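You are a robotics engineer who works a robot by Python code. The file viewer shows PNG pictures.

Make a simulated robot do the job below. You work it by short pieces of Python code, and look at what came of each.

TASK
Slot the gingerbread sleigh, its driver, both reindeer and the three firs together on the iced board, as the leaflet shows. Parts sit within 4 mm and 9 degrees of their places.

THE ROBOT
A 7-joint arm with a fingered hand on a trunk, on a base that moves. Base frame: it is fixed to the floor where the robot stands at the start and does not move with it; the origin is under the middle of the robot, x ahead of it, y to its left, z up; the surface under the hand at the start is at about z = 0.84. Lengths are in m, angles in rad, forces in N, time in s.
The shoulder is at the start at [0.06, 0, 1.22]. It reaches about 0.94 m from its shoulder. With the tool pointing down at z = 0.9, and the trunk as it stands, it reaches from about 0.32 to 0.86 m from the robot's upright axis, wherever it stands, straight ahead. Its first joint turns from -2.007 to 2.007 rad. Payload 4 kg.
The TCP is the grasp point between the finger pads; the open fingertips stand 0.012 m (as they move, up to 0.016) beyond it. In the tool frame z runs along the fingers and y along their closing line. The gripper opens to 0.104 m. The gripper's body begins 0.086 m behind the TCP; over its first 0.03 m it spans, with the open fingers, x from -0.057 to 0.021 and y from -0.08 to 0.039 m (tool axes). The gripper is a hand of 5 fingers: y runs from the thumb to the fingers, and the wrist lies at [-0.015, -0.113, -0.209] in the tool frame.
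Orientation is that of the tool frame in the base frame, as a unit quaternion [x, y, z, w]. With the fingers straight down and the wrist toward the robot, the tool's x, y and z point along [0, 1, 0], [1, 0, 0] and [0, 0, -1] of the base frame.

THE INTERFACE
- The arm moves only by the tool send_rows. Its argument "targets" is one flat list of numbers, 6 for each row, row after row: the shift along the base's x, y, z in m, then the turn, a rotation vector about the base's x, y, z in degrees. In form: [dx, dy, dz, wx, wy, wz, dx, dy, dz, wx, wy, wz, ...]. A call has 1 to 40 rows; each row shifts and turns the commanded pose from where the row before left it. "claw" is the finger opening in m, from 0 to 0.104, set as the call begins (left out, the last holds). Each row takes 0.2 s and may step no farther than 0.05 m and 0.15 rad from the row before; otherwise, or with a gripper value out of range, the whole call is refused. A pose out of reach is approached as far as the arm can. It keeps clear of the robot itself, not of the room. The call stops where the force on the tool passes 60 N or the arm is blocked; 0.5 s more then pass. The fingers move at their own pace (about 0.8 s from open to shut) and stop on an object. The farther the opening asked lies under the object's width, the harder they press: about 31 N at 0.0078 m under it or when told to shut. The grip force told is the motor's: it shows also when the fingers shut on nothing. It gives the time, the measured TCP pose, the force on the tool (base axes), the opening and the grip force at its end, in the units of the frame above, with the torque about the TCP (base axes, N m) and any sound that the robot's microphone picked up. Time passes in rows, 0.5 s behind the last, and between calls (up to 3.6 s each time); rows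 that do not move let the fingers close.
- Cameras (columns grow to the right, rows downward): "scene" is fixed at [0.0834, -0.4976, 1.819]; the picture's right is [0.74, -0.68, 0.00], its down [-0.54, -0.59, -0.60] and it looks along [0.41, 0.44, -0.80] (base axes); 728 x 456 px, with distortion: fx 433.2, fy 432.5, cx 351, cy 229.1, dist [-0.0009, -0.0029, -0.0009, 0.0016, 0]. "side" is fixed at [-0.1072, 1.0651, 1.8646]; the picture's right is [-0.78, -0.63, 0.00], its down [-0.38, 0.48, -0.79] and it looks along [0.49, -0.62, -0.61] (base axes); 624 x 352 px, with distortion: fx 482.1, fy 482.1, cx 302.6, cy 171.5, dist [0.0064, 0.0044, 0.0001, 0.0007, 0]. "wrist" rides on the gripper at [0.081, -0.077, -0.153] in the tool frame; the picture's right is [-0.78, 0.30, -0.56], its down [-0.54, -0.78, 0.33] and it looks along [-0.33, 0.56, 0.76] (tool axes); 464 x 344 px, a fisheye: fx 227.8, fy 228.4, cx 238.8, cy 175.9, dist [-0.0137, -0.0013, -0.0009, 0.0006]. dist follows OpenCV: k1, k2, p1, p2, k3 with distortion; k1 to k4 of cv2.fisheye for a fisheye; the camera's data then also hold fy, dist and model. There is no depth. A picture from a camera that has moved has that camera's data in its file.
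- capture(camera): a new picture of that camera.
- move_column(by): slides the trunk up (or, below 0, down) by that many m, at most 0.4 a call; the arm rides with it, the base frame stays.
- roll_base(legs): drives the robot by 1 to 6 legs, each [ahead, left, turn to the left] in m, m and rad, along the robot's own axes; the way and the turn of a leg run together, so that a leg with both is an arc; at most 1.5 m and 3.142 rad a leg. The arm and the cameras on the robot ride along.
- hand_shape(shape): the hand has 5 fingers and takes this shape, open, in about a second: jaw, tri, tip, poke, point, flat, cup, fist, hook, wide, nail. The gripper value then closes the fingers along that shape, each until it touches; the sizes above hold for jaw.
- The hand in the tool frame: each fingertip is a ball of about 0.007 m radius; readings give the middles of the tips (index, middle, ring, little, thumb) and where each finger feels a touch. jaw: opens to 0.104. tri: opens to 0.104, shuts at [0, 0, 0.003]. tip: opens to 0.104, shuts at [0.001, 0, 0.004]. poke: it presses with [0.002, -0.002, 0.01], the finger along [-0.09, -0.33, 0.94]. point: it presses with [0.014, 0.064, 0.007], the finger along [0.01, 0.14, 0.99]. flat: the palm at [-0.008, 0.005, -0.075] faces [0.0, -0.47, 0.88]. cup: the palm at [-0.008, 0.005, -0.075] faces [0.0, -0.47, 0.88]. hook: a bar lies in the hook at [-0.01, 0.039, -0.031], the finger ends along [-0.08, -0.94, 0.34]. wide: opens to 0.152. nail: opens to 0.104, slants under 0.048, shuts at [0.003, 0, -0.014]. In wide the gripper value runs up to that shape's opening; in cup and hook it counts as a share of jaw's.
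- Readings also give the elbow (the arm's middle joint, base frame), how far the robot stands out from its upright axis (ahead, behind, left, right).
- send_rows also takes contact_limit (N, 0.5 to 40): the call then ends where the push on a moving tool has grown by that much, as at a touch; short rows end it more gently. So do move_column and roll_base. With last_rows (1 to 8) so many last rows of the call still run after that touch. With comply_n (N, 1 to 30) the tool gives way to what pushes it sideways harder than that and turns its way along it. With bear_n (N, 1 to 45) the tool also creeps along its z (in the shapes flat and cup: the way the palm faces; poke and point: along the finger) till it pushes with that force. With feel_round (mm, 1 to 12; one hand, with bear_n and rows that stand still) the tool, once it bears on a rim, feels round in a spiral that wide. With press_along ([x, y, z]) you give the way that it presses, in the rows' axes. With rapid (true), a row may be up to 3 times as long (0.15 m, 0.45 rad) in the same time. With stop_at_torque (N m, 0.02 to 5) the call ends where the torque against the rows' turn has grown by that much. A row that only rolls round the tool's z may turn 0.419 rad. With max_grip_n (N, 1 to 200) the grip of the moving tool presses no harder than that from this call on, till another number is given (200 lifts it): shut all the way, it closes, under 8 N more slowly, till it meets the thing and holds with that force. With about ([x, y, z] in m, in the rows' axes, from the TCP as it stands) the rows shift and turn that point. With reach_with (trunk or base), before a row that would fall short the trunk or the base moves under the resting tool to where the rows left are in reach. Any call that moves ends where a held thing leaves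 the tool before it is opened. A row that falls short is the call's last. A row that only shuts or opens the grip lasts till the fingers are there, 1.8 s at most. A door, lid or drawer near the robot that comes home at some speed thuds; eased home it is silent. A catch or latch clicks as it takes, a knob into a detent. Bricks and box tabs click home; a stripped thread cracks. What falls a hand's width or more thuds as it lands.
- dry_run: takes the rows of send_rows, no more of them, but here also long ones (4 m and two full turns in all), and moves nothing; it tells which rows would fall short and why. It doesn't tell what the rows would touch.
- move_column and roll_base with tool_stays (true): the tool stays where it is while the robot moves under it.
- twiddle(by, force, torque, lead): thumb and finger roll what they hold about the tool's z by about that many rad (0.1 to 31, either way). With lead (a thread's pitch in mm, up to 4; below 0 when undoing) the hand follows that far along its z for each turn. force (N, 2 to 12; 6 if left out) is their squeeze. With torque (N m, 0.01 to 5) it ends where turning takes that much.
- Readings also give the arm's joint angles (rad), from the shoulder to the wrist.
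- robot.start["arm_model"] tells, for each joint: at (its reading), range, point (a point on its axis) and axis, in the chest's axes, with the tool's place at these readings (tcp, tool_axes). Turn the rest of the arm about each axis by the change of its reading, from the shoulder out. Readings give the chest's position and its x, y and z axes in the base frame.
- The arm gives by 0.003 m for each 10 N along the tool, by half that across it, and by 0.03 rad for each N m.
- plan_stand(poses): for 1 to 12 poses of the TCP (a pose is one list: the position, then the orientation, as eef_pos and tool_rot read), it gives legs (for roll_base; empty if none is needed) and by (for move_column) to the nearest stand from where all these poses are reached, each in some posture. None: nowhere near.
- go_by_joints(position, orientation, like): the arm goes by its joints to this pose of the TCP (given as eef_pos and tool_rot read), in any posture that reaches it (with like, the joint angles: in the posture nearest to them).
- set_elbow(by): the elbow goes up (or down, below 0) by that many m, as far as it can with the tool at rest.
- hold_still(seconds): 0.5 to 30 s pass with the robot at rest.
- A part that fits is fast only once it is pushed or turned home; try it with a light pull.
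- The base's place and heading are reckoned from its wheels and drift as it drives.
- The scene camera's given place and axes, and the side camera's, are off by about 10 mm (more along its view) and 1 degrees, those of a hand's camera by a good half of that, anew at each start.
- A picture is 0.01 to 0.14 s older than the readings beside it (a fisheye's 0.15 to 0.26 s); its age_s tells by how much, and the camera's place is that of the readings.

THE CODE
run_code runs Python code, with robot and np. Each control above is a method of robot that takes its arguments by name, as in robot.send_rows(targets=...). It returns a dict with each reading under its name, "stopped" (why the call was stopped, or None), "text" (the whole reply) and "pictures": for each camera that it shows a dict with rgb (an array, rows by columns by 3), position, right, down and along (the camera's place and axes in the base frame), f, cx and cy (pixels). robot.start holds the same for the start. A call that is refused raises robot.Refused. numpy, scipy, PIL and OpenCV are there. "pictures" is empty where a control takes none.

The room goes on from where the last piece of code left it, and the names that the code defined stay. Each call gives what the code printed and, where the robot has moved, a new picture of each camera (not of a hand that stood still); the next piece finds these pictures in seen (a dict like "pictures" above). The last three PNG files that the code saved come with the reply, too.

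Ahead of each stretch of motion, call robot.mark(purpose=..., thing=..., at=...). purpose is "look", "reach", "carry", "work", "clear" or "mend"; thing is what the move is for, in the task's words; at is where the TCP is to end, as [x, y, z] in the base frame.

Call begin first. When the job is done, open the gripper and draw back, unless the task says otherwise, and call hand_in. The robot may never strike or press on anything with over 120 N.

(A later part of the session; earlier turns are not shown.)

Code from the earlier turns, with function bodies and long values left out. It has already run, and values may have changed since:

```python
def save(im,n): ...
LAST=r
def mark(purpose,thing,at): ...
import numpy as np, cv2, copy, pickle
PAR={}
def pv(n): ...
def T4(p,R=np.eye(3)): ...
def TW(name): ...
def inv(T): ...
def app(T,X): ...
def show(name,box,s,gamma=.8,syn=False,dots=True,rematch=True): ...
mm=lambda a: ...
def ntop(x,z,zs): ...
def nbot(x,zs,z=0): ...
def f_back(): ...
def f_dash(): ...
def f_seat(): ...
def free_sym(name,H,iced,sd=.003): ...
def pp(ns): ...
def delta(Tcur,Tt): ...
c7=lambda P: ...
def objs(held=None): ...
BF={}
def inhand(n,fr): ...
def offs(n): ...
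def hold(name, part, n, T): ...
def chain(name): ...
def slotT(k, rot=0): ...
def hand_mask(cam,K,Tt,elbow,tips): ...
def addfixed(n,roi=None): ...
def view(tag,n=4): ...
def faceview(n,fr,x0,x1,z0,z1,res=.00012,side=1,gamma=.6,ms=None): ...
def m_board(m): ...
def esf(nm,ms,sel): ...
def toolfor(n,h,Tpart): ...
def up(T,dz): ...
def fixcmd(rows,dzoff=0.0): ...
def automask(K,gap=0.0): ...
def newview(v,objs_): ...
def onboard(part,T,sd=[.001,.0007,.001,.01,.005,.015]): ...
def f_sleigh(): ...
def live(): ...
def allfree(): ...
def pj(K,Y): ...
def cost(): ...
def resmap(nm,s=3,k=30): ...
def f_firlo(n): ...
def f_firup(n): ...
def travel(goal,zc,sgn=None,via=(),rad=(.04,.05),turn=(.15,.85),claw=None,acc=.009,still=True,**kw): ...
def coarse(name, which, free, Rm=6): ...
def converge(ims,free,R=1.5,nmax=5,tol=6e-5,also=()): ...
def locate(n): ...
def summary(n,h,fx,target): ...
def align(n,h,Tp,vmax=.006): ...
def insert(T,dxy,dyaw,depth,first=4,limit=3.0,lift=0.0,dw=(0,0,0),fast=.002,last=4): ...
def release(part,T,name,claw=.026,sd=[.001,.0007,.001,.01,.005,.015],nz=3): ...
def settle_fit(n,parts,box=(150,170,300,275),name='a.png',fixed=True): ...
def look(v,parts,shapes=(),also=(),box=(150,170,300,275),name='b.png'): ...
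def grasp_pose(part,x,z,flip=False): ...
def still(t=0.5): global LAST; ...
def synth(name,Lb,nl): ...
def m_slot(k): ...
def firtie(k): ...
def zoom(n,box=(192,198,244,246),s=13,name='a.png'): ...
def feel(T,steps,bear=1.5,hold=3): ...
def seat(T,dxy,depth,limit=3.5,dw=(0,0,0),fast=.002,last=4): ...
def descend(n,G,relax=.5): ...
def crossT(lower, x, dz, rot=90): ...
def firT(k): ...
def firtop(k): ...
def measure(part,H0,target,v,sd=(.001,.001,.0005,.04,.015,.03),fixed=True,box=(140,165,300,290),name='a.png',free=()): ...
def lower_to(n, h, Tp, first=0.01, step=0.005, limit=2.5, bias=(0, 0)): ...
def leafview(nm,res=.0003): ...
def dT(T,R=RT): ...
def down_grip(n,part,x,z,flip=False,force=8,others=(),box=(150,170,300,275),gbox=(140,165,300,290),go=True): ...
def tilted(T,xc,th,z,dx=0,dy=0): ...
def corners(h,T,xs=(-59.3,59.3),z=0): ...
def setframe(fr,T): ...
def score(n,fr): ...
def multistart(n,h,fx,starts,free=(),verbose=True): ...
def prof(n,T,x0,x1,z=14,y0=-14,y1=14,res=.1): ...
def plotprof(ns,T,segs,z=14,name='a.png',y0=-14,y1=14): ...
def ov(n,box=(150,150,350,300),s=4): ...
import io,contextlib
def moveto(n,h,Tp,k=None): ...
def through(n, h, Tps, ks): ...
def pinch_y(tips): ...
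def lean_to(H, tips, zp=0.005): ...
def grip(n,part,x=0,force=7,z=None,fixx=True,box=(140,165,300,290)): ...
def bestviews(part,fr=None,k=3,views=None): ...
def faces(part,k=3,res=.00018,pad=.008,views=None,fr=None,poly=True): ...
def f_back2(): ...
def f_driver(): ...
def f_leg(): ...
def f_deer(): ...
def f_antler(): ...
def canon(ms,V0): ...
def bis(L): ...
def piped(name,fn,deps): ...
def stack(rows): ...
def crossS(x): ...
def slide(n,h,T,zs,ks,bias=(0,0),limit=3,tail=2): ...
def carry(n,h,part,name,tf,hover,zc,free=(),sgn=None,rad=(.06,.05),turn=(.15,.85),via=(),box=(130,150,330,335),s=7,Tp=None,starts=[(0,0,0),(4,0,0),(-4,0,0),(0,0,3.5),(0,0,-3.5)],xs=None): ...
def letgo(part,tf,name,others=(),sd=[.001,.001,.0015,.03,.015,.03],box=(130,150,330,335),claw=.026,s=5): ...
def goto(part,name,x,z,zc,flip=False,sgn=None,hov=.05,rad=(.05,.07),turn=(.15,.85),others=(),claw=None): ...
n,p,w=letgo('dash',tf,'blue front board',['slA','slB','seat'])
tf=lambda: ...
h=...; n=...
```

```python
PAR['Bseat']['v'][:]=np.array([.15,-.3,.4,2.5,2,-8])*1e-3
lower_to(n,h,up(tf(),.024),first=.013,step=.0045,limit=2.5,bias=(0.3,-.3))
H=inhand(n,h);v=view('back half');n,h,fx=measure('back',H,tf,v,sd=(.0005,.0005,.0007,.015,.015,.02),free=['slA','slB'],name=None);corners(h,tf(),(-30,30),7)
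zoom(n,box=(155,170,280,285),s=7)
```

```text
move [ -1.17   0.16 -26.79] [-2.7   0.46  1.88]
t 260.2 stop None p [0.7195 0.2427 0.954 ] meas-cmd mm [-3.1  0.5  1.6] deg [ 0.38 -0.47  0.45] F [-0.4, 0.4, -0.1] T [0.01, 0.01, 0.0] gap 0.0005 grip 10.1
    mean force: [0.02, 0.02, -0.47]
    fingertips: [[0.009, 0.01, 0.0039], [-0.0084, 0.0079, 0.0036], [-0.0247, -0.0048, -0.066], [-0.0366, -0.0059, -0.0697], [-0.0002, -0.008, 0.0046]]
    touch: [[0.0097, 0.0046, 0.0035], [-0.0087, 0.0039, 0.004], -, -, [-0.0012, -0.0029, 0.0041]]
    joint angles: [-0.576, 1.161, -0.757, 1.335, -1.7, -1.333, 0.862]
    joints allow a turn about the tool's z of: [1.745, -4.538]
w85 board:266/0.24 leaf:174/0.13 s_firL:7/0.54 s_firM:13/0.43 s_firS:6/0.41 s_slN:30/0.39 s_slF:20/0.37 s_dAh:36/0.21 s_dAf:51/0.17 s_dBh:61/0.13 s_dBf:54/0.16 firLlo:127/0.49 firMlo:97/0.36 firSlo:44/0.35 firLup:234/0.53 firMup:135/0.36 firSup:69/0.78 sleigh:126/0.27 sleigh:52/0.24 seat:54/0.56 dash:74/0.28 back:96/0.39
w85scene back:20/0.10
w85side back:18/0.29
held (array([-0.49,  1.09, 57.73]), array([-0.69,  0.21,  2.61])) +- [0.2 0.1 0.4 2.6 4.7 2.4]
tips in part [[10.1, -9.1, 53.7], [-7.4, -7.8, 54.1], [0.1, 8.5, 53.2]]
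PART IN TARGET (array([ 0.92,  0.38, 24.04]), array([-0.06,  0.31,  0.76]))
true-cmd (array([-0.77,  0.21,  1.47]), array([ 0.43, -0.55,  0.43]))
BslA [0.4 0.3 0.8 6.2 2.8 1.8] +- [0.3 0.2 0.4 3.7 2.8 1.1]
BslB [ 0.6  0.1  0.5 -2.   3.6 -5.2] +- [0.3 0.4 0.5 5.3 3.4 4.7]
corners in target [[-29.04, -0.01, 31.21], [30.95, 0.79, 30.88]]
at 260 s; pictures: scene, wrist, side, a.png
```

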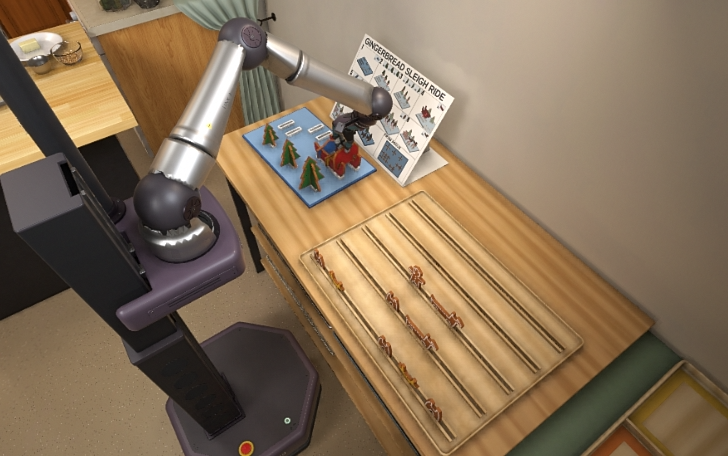

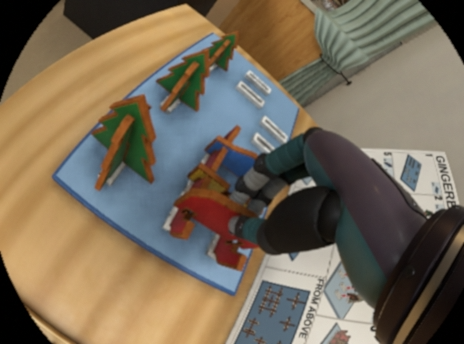

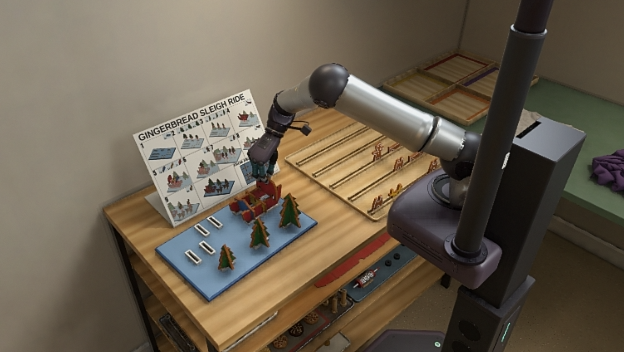

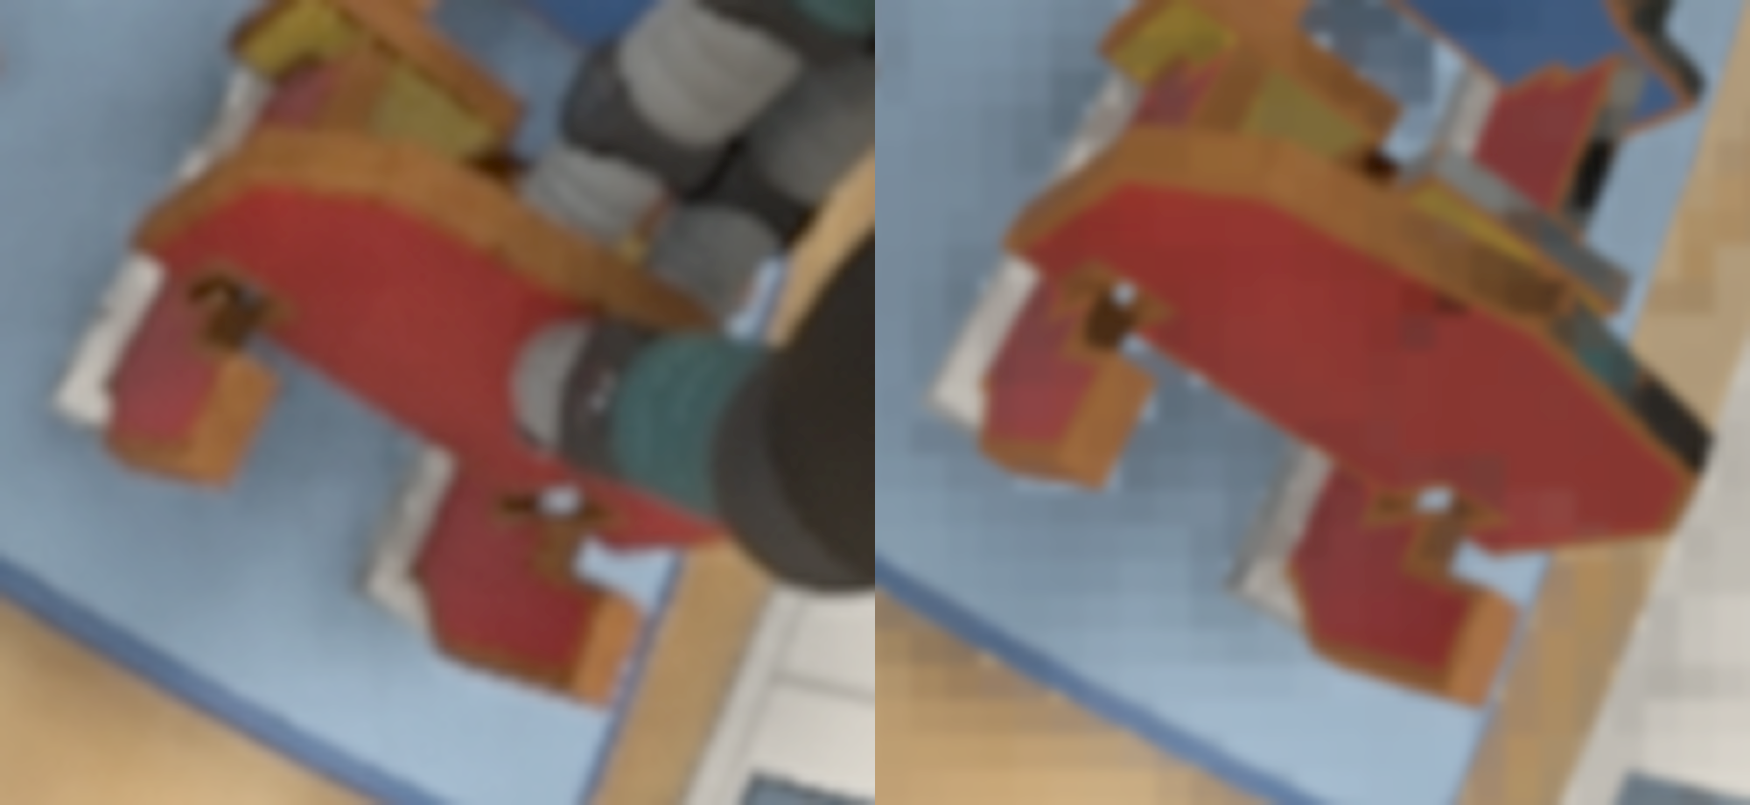

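```python
A=tf();mark('work','red back board',toolfor(n,h,A)[:3,3])
slide(n,h,A,[22.5,12,3,-1.5],[1,7,3,4],bias=(.2,0))
H=inhand(n,h);v=view('back down');n,h,fx=measure('back',H,tf,v,sd=(.0005,.0005,.0007,.03,.03,.02),free=['slA','slB'],name=None);corners(h,tf(),(-30,30),7)
zoom(n,box=(155,170,280,285),s=6)
```

```text
leg [ 1.07  0.36 -1.54] [-0.03  0.32 -0.76]
  leg [  0.03   0.01 -10.5 ] [0. 0. 0.]
  leg [ 0.02  0.   -9.  ] [0. 0. 0.]
  leg [ 0.01  0.   -4.5 ] [0. 0. 0.]
t 263.7 stop stopped in row 15: the force on the tool changed by as much as was asked; the commanded pose now lies on the row's line, as far along as the tool got p [0.7221 0.2432 0.9322] meas-cmd mm [ -0.5   1.  -20.2] deg [ 0.5  -0.02 -0.36] F [-0.7, -0.4, 1.5] T [0.0, 0.03, 0.05] gap 0.0005 grip 9.9
    fingertips: [[0.0089, 0.0091, 0.0038], [-0.0084, 0.0079, 0.0036], [-0.0247, -0.0048, -0.066], [-0.0366, -0.0059, -0.0697], [-0.0002, -0.008, 0.0046]]
    touch: [[0.0091, 0.0052, 0.0035], [-0.0097, 0.0041, 0.0038], -, -, [-0.0012, -0.0028, 0.0044]]
    joint angles: [-0.56, 1.206, -0.735, 1.309, -1.676, -1.311, 0.862]
    joints allow a turn about the tool's z of: [4.363, -4.538]
    stopped in row 15: the force on the tool changed by as much as was asked; the commanded pose now lies on the row's line, as far along as the tool got
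w86 board:263/0.23 leaf:176/0.23 s_firL:7/0.61 s_firM:10/0.51 s_firS:2/0.32 s_slN:26/0.43 s_slF:15/0.32 s_dAh:36/0.20 s_dAf:54/0.17 s_dBh:64/0.24 s_dBf:45/0.19 firLlo:132/0.68 firMlo:100/0.50 firSlo:45/0.40 firLup:264/0.50 firMup:157/0.47 firSup:61/0.78 sleigh:141/0.32 sleigh:61/0.25 seat:58/0.90 dash:90/0.45 back:76/0.42
w86scene back:17/0.27
w86side back:15/0.40
held (array([-0.32,  0.67, 57.59]), array([-0.07,  0.45,  2.58])) +- [0.2 0.2 0.4 2.6 6.8 2.9]
tips in part [[10.0, -8.1, 53.7], [-7.3, -7.6, 54.0], [0.1, 8.6, 53.0]]
PART IN TARGET (array([ 0.25, -0.3 ,  1.43]), array([ 0.42, -0.  , -0.22]))
true-cmd (array([ 0.28,  0.62, -0.77]), array([ 0.64, -0.52,  0.31]))
BslA [  0.6   0.5   1.2 -10.3   0.2   6.1] +- [0.3 0.2 0.3 3.8 2.7 1.1]
BslB [ 0.6  0.7  0.6 -5.5  1.1  0.2] +- [0.2 0.4 0.5 5.1 3.2 4.7]
corners in target [[-29.75, -0.23, 8.43], [30.25, -0.46, 8.44]]
at 264 s; pictures: scene, wrist, side, a.png
```

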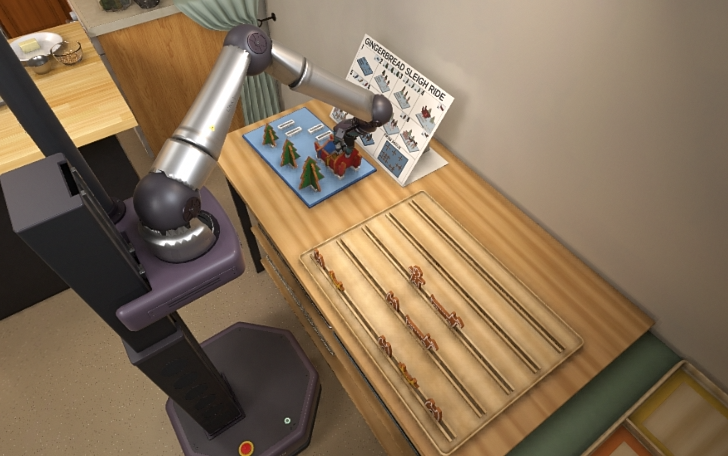

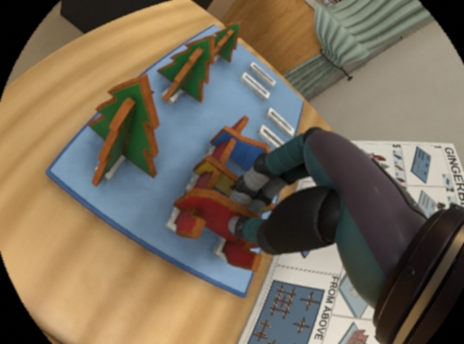

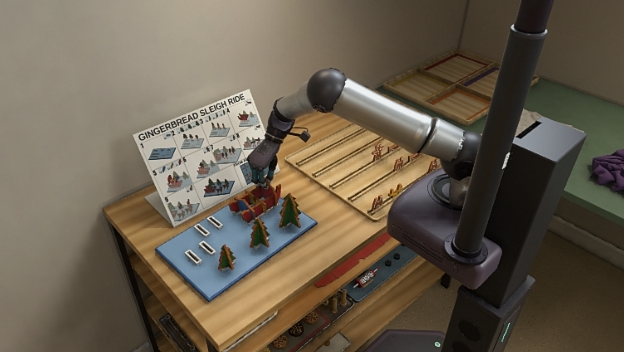

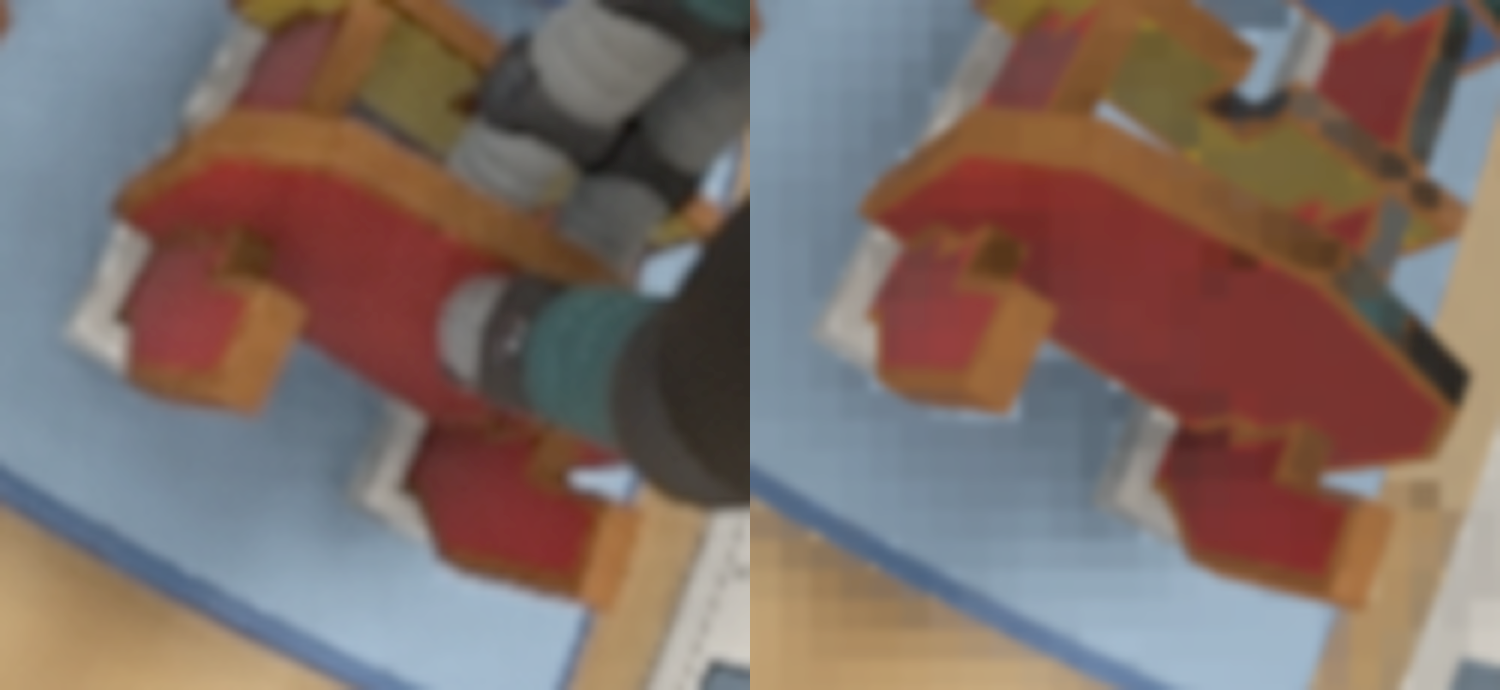

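```python
n,p,w=letgo('back',tf,'red back board',['slA','slB','seat','dash'],box=(130,110,330,300))
if np.abs(p).max()<2.2 and LAST['finger_gap']>.02: n=goto('driver','driver',0,.065,1.02,rad=(.04,.05))
```

```text
t 265.4 stop None p [0.7222 0.2431 0.9319] meas-cmd mm [-1.5  0.5 -0.3] deg [ 0.53 -0.34  0.4 ] F [0.7, 0.0, -0.2] T [-0.01, 0.03, -0.05] gap 0.0271 grip 0.1
    mean force: [-0.23, -0.01, 0.22]
    fingertips: [[0.0092, 0.0207, 0.0039], [-0.0089, 0.0204, 0.0041], [-0.0248, -0.0074, -0.0554], [-0.0363, -0.009, -0.0613], [0.0002, -0.0207, 0.0025]]
    joint angles: [-0.56, 1.206, -0.735, 1.311, -1.676, -1.311, 0.86]
    joints allow a turn about the tool's z of: [4.363, -4.538]
RELEASED back [0.06 0.17 1.64] [ 0.34 -0.91 -0.18] score 62.1
rows 23
t 271.2 stop None p [ 0.5796 -0.1766  0.9657] meas-cmd mm [-1.2 -0.6 -1.9] deg [-0.34 -0.14  0.54] F [0.6, 0.4, 0.0] T [0.0, 0.0, -0.04] gap 0.0271 grip 0.1
    mean force: [-0.03, -0.01, -0.31]
    fingertips: [[0.0092, 0.0207, 0.0039], [-0.0089, 0.0204, 0.0041], [-0.0259, -0.0077, -0.0553], [-0.0363, -0.009, -0.0613], [0.0002, -0.0207, 0.0025]]
    joint angles: [-0.047, 1.079, -0.983, 1.855, -1.197, -1.035, 1.176]
    joints allow a turn about the tool's z of: [1.047, -5.411]
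w88 board:4/0.12 tray:1664/0.23 leaf:67/0.21 driver:146/0.25 deer:65/0.49 leg:49/0.42 deer:78/0.47 antler:72/0.24
true-cmd (array([-1.11, -2.63, -1.33]), array([-0.39, -0.18,  0.57]))
Tdriver [-2.4 -0.5  0.  -2.   0.   0.6] +- [0.1 0.1 0.  2.  0.  2.7]
at 271 s; pictures: scene, wrist, side, a.png, b.png
```

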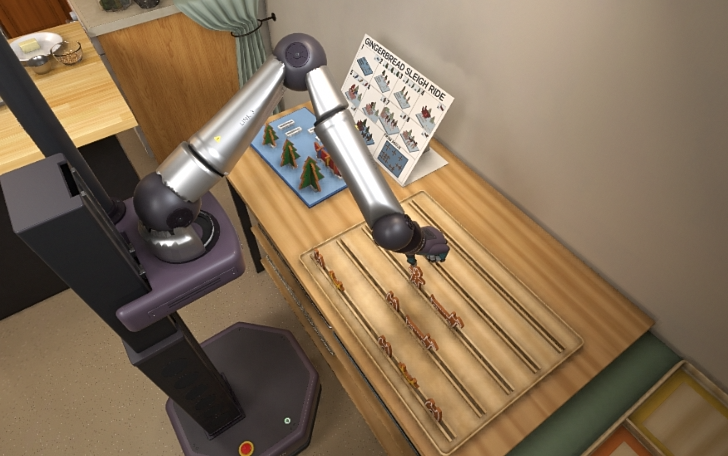

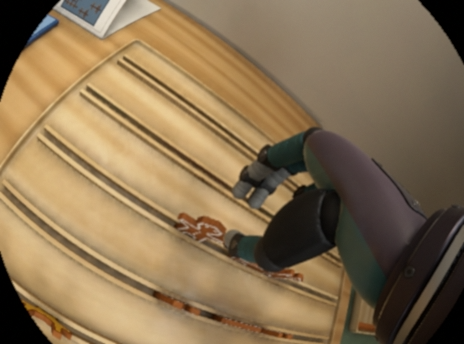

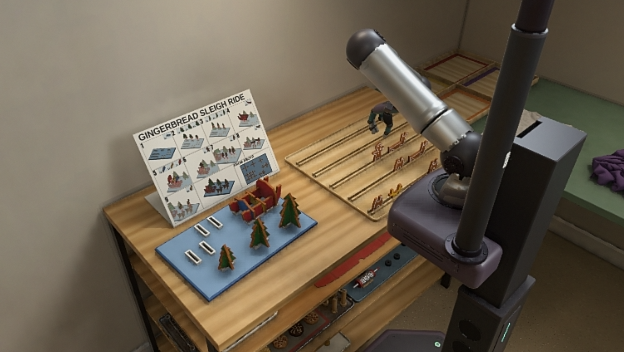

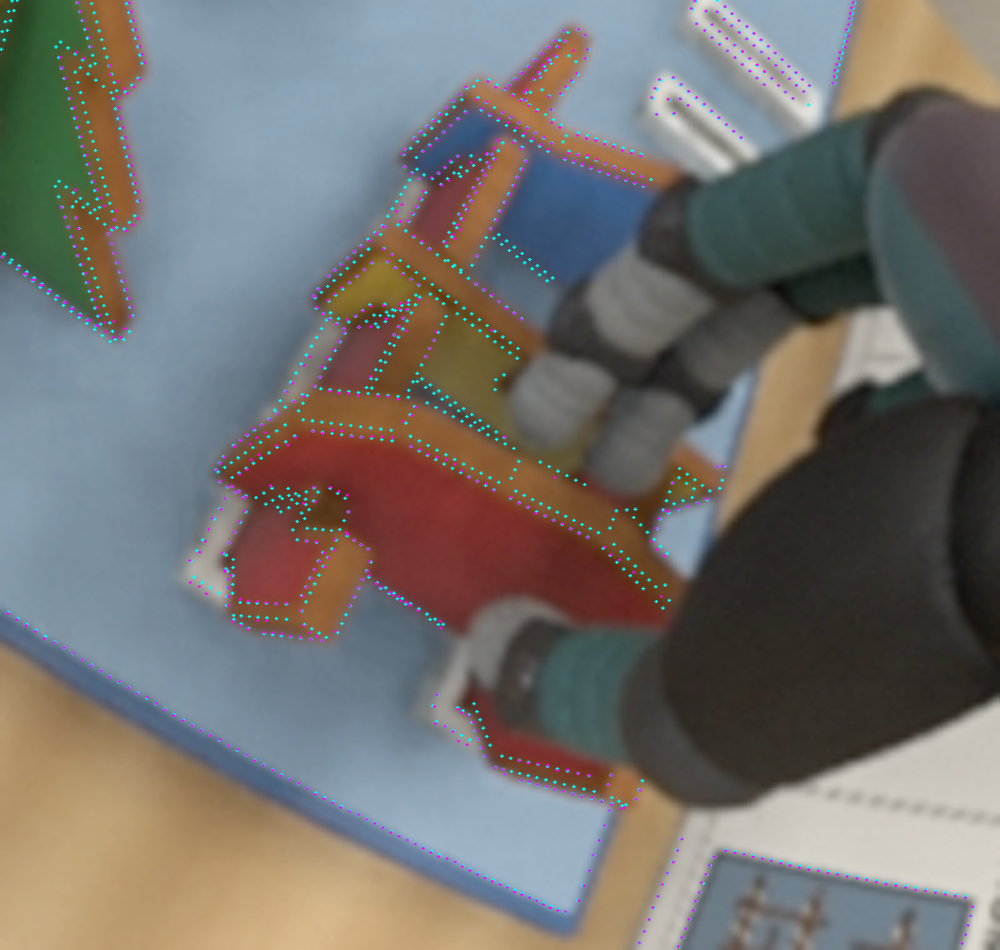

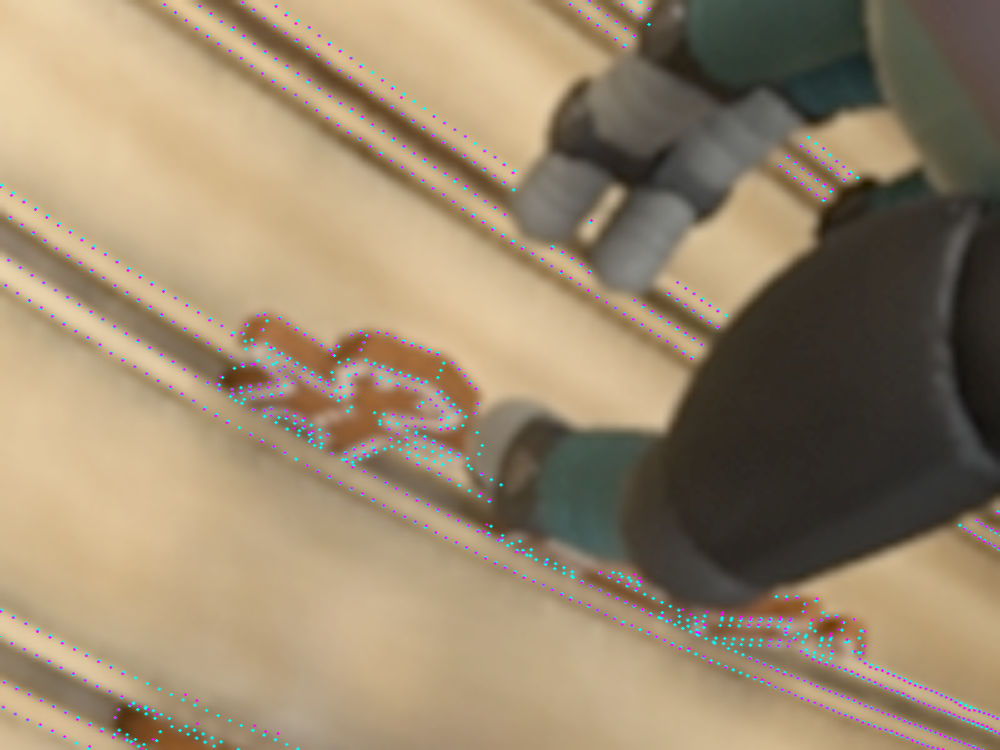

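```python
YP=0.0
n,h,fx=down_grip(n,'driver',0,.065,force=10,gbox=(165,175,290,275))
```

```text
down [ -0.2   0.8 -49.2] [ 0.39  0.18 -0.36]
t 272.4 stop None p [ 0.5802 -0.1764  0.9177] meas-cmd mm [-0.4 -1.2 -0.7] deg [-0.33 -0.43  0.58] F [-0.5, -0.2, 0.3] T [0.02, 0.02, -0.01] gap 0.0271 grip 0.0
    mean force: [0.17, -0.24, -0.24]
    fingertips: [[0.0092, 0.0207, 0.0039], [-0.0089, 0.0204, 0.0041], [-0.0259, -0.0077, -0.0553], [-0.0363, -0.009, -0.0613], [0.0002, -0.0207, 0.0025]]
    joint angles: [-0.002, 1.178, -0.899, 1.826, -1.08, -1.019, 1.098]
    joints allow a turn about the tool's z of: [3.84, -5.411]
w89 tray:1502/0.23 leaf:21/0.28 driver:168/0.23 deer:85/0.33 leg:46/0.66 deer:56/0.96
true-cmd (array([-0.14, -2.06,  0.33]), array([-0.38, -0.55,  0.46]))
Tdriver [-2.3 -0.5  0.  -4.2  0.   1.3] +- [0.1 0.1 0.  1.6 0.  2.5]
grip point in tool [ 0.3 -1.3  5.3] [ 0.01 -0.04 -0.15]
shift [-1.2  0.5 -1.7]
t 274.2 stop None p [ 0.5784 -0.1766  0.916 ] meas-cmd mm [-1.  -1.9 -0.8] deg [-0.33 -0.43  0.58] F [0.7, -0.4, -0.1] T [-0.03, -0.01, 0.0] gap 0.0038 grip 10.2
    mean force: [-0.09, -0.02, 0.1]
    fingertips: [[0.0093, 0.0082, 0.0029], [-0.0093, 0.0075, 0.0042], [-0.025, -0.0074, -0.0574], [-0.0359, -0.0085, -0.0648], [0.0002, -0.0096, 0.0028]]
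    touch: [[0.0089, 0.0032, 0.0026], [-0.0091, 0.0017, 0.0039], -, -, [-0.0001, -0.0044, 0.0027]]
    joint angles: [0.0, 1.182, -0.895, 1.827, -1.073, -1.019, 1.091]
    joints allow a turn about the tool's z of: [3.84, -5.411]
w90 tray:1509/0.22 leaf:16/0.26 deer:107/0.32 leg:47/0.41 deer:66/0.90 driver:100/0.27
held (array([-0.71,  0.51, 68.04]), array([-0.67,  0.34,  1.29])) +- [0.3 0.2 0.5 4.5 4.5 5.4]
tips in part [[10.6, -8.2, 65.0], [-8.0, -7.9, 63.8], [1.1, 9.4, 65.3]]
true-cmd (array([-0.56, -1.48, -1.27]), array([-0.41, -0.53,  0.49]))
at 274 s; pictures: scene, wrist, side, a.png
```

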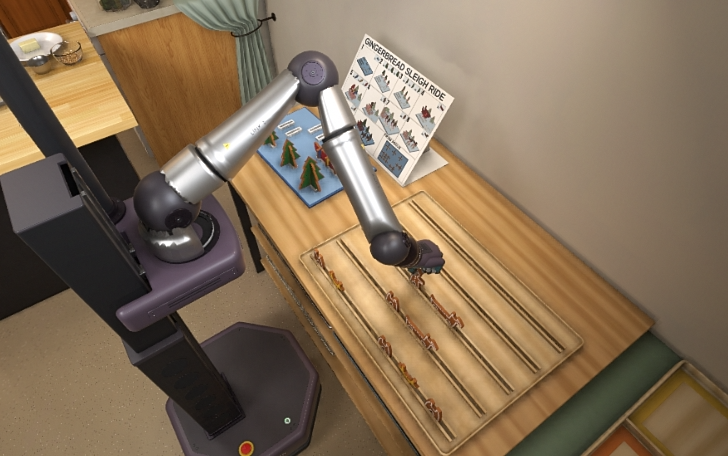

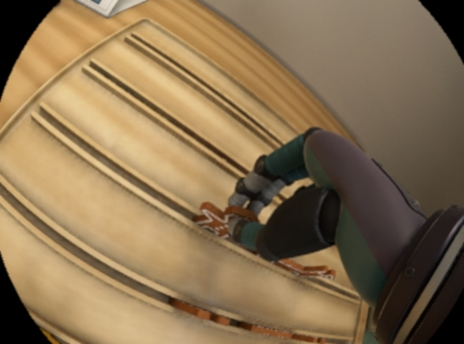

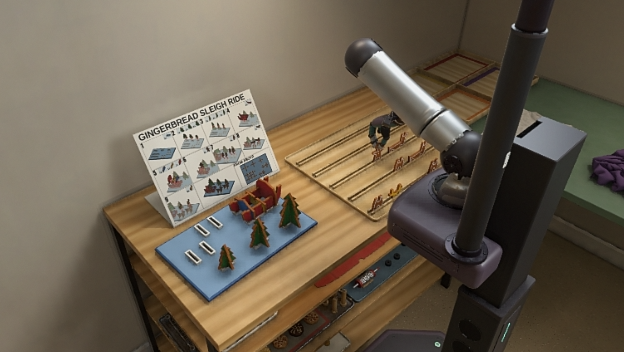

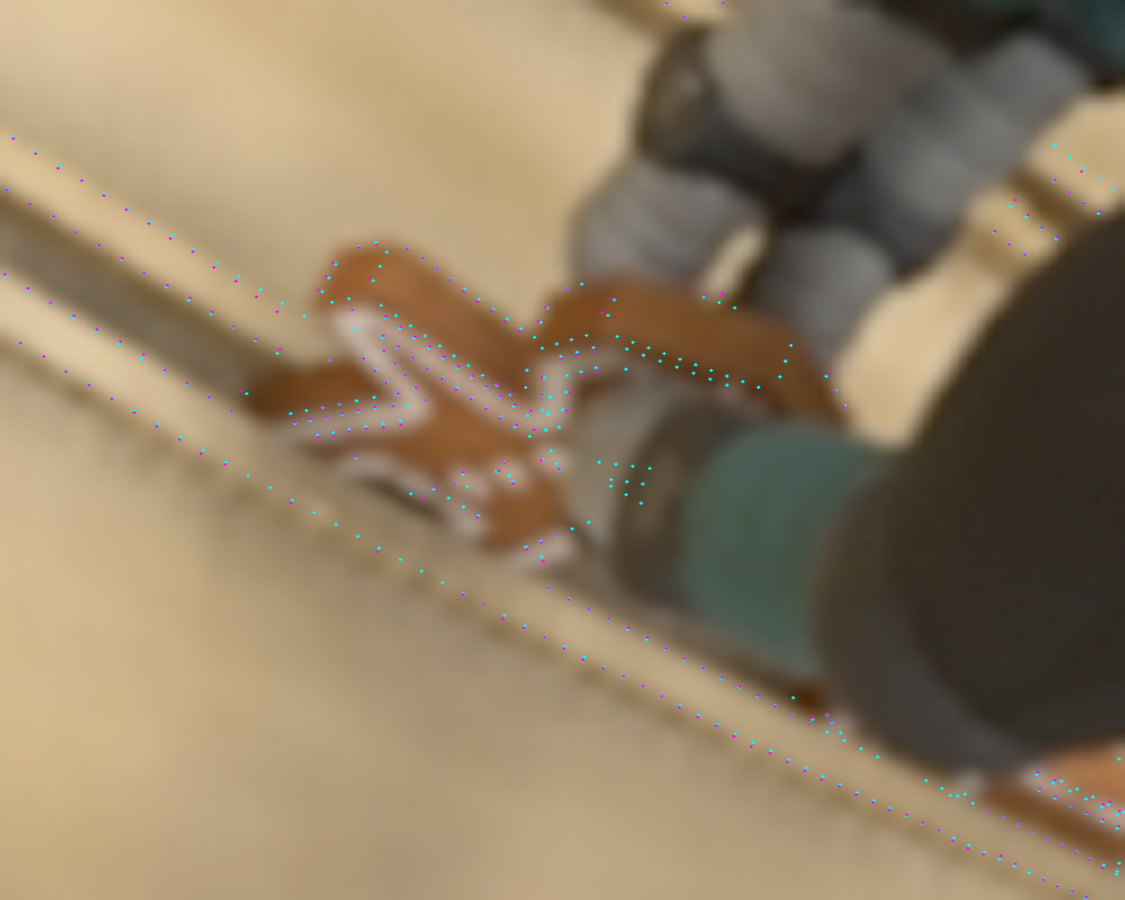

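```python
def drvT():
    T=crossT('seat',0,pv('seat')[1]-pv('driver')[0],rot=-90);c=app(T,[0,0,.013]);R=slotT('slN')[:3,:3]
    return T4(c-R[:,2]*.013,R)
tf=drvT;print(tf().round(4))
n,h,fx=carry(n,h,'driver','driver',tf,.041,1.06,free=['slA','slB','seat','dash','back'],rad=(.06,.04),box=(130,140,320,300),s=8)
```

```text
[[ 0.0906 -0.9959  0.0004  0.7283]
 [ 0.9959  0.0906 -0.0008  0.2886]
 [ 0.0008  0.0004  1.      0.878 ]
 [ 0.      0.      0.      1.    ]]
[0.7287 0.2897 0.987 ] [-0.6  0.5  5.4]
rows 21
t 279.8 stop None p [0.7295 0.2893 0.9852] meas-cmd mm [-0.5 -1.1 -2.3] deg [-0.07 -0.38  0.19] F [-0.4, -0.5, -0.6] T [0.01, -0.01, 0.03] gap 0.0021 grip 9.6
    mean force: [-0.19, -0.19, -0.04]
    fingertips: [[0.0087, 0.0082, 0.0036], [-0.0091, 0.0058, 0.0041], [-0.0248, -0.0039, -0.0662], [-0.037, -0.0057, -0.0709], [0.0002, -0.0096, 0.0028]]
    touch: [[0.0092, 0.0029, 0.0041], [-0.0084, 0.0018, 0.0041], -, -, [0.0005, -0.0046, 0.0031]]
    joint angles: [-1.152, 1.077, -0.991, 1.71, -1.59, -0.424, 2.424]
    joints allow a turn about the tool's z of: [0.0, -6.283]
(0, 0, 0) 95.6 (array([-1.98, -2.15, 66.8 ]), array([ 0.75, -1.18,  5.16]))
(4, 0, 0) 96.0 (array([-2.1 , -2.03, 66.97]), array([ 0.62, -1.23,  5.36]))
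(-4, 0, 0) 98.1 (array([-2.01, -2.12, 66.78]), array([ 0.72, -1.22,  5.17]))
(0, 0, 3.5) 96.4 (array([-2.  , -2.14, 66.85]), array([ 0.78, -1.17,  5.12]))
(0, 0, -3.5) 94.7 (array([-2.07, -2.09, 66.97]), array([ 0.77, -1.18,  5.18]))
w91 board:189/0.49 tray:122/0.23 leaf:222/0.19 s_firL:7/0.68 s_firM:6/0.65 s_firS:13/0.68 s_slN:39/0.70 s_slF:20/0.48 s_dAh:93/0.24 s_dAf:91/0.18 s_dBh:99/0.17 s_dBf:88/0.07 firLlo:47/0.47 firMlo:83/0.85 firSlo:21/0.23 firLup:73/0.93 firMup:82/0.32 firSup:25/0.57 sleigh:152/0.23 sleigh:87/0.49 seat:58/0.33 dash:108/0.18 back:81/0.31 driver:109/0.21
w91scene driver:26/0.19
w91side driver:23/0.15
held (array([-1.9 , -2.25, 66.47]), array([ 0.71, -1.24,  5.21])) +- [0.2 0.2 0.4 4.  3.2 5.6]
tips in part [[10.1, -8.7, 63.2], [-7.8, -8.0, 62.3], [0.0, 8.2, 63.6]]
PART IN TARGET (array([-2.37,  2.05, 40.9 ]), array([ 1.01,  1.71, -3.72]))
true-cmd (array([-1.01, -2.13, -2.01]), array([-0.13, -0.32,  0.21]))
BslA [0.1 0.6 1.1 3.6 0.9 4. ] +- [0.2 0.2 0.3 4.3 4.1 1.2]
BslB [ 0.6  0.7  0.7 -3.1 -2.4 -3.9] +- [0.2 0.3 0.6 5.8 4.3 3. ]
Bseat [ -0.6  -0.9   0.  -13.7  -0.5   2.3] +- [0.2 0.2 0.4 7.4 7.  3.3]
Bdash [-0.2 -0.8  1.3 -7.8 12.  -7.2] +- [0.2 0.2 0.4 4.6 7.  1.9]
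Bback [-0.3 -1.3 -0.3 -9.4 10.5 29. ] +- [0.2 0.2 0.3 2.8 5.2 5.2]
at 280 s; pictures: scene, wrist, side, a.png
```

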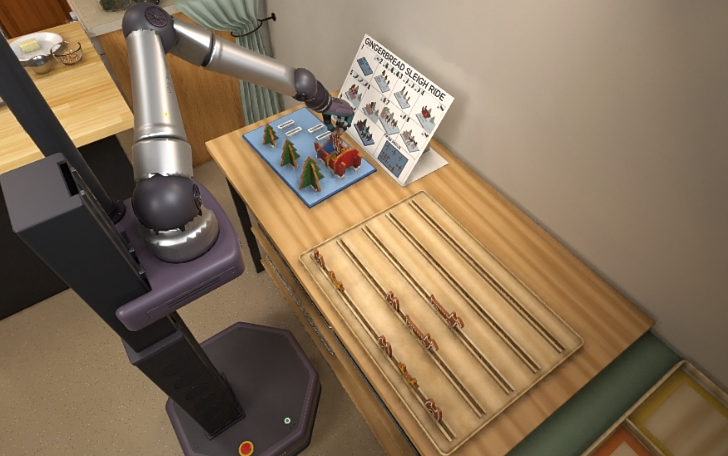

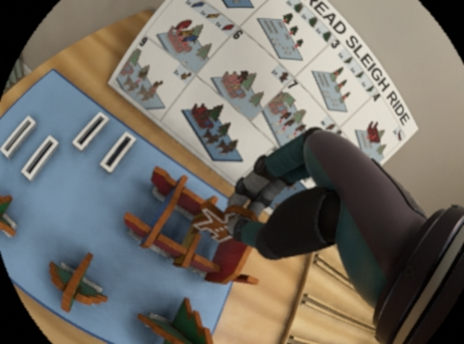

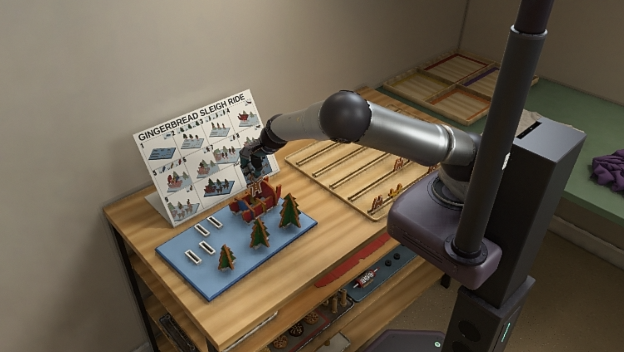

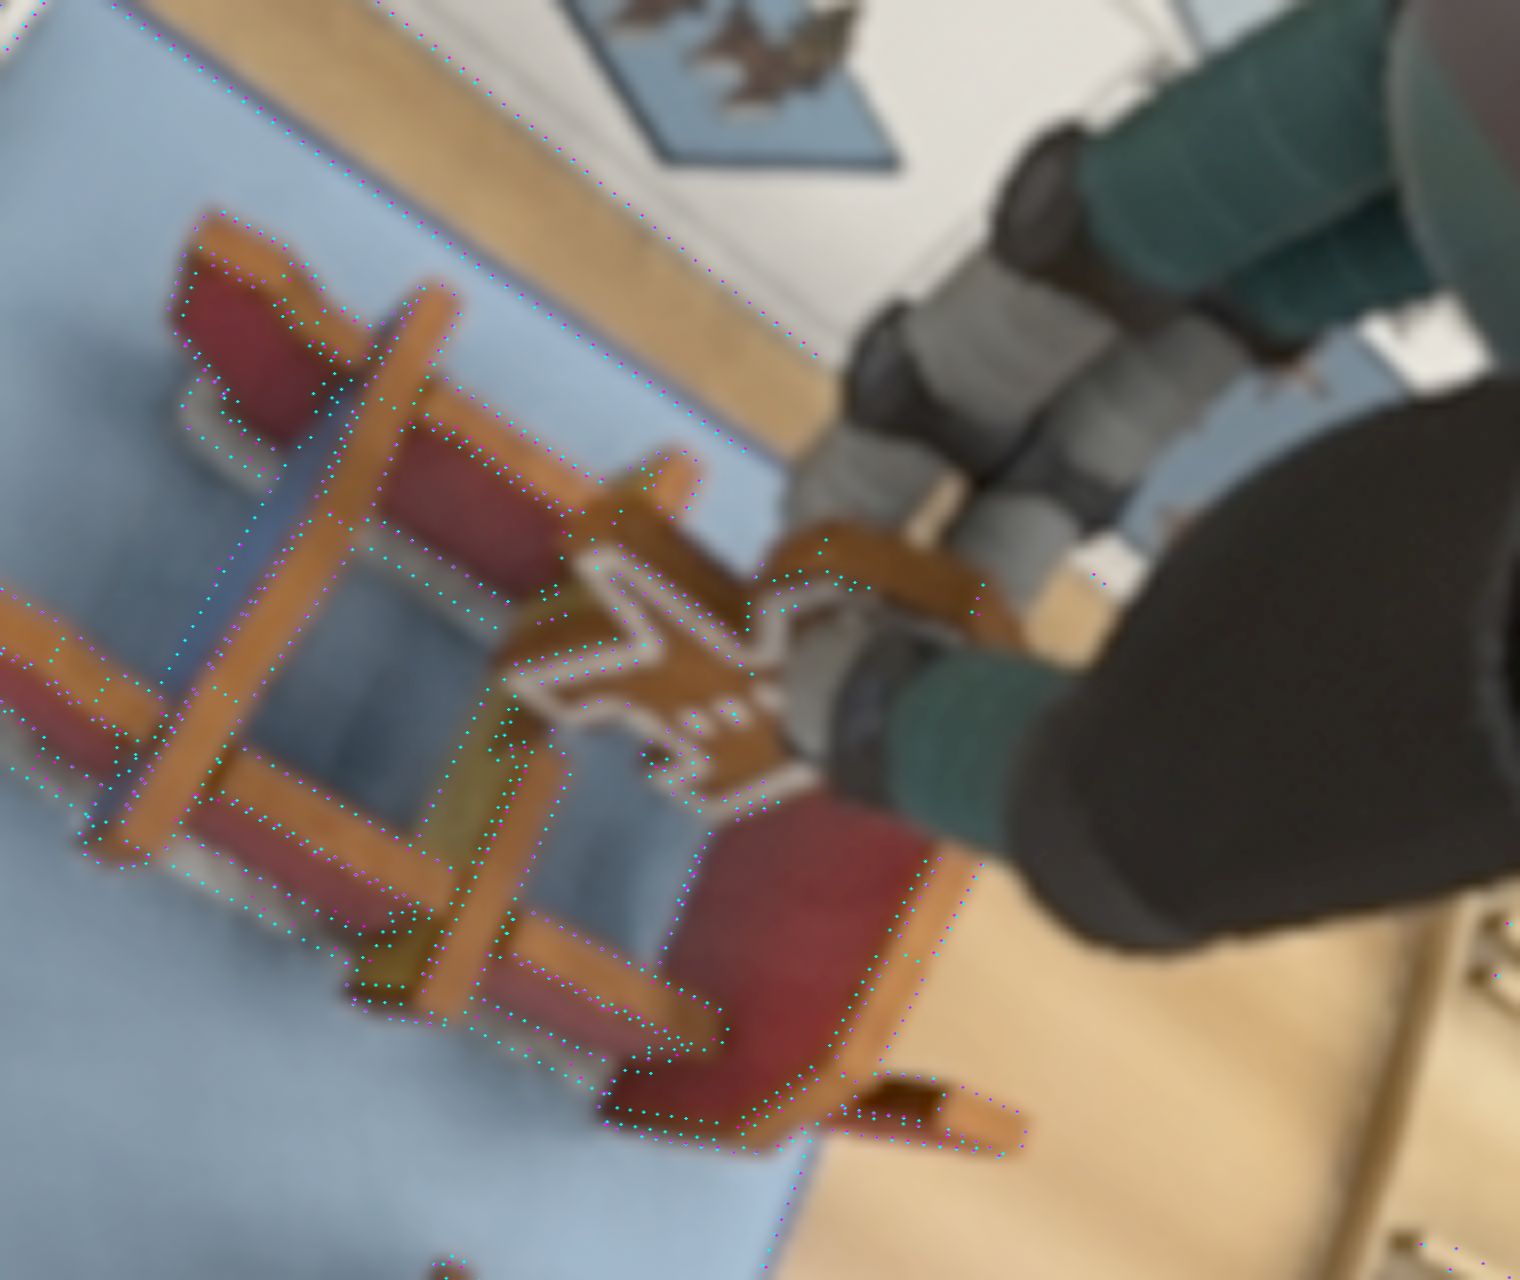

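```python
lower_to(n,h,up(tf(),.0195),first=.011,step=.004,limit=2.0)
H=inhand(n,h);v=view('driver half');n,h,fx=measure('driver',H,tf,v,sd=(.0005,.0005,.0007,.012,.012,.02),free=['slA','slB','seat','dash','back'],name=None)
zoom(n,box=(170,180,260,270),s=10)
```

```text
move [  0.81   0.47 -21.32] [ 1.61 -1.17  3.72]
t 281.4 stop None p [0.7312 0.2907 0.9643] meas-cmd mm [ 0.4 -0.1 -1.9] deg [-0.39 -0.4   0.18] F [0.3, -0.5, 0.7] T [0.01, 0.01, -0.02] gap 0.0024 grip 9.5
    mean force: [0.25, 0.26, -0.46]
    fingertips: [[0.0087, 0.0082, 0.0036], [-0.0091, 0.0058, 0.0041], [-0.0248, -0.0039, -0.0662], [-0.037, -0.0057, -0.0709], [0.0002, -0.0096, 0.0028]]
    touch: [[0.0085, 0.003, 0.0049], [-0.0086, 0.0013, 0.0049], -, -, [-0.0003, -0.0039, 0.0036]]
    joint angles: [-1.096, 1.084, -0.915, 1.721, -1.337, -0.41, 2.119]
    joints allow a turn about the tool's z of: [0.0, -6.283]
w92 board:168/0.37 tray:83/0.18 leaf:218/0.16 s_firL:6/0.83 s_firM:4/1.27 s_firS:8/0.69 s_slN:42/0.48 s_slF:20/0.67 s_dAh:96/0.26 s_dAf:92/0.13 s_dBh:102/0.14 s_dBf:96/0.10 firLlo:33/0.53 firMlo:80/0.81 firSlo:14/0.27 firLup:72/0.95 firMup:95/0.42 firSup:15/0.35 sleigh:164/0.25 sleigh:73/0.53 seat:63/0.51 dash:116/0.20 back:87/0.34 driver:108/0.25
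w92scene driver:15/0.20
w92side driver:24/0.37
held (array([-2.52, -2.73, 66.5 ]), array([ 1.4 , -1.45,  4.56])) +- [0.2 0.2 0.4 3.9 3.3 5.8]
tips in part [[10.4, -8.5, 63.4], [-7.5, -7.6, 62.4], [0.5, 8.6, 63.6]]
PART IN TARGET (array([ 1.02, -0.13, 20.76]), array([0.62, 0.44, 0.71]))
true-cmd (array([ 0.18, -0.4 , -0.6 ]), array([-0.31, -0.37,  0.24]))
BslA [0.2 0.9 1.  7.  1.9 4. ] +- [0.2 0.2 0.3 4.  3.9 1.3]
BslB [ 0.7  0.2  0.3 -9.1 -2.1 -7.7] +- [0.2 0.4 0.6 6.1 4.3 3.3]
Bseat [ -1.1  -1.    0.1 -23.4  -1.5  -0.2] +- [0.2 0.3 0.4 9.3 7.1 2.9]
Bdash [ -0.1  -0.8   1.4 -10.5   8.4  -7.7] +- [0.2 0.2 0.4 4.2 6.5 1.7]
Bback [-0.6 -0.8  0.1 -1.4  9.6 24.9] +- [0.2 0.2 0.3 2.6 5.6 5.3]
at 281 s; pictures: scene, wrist, side, a.png
```

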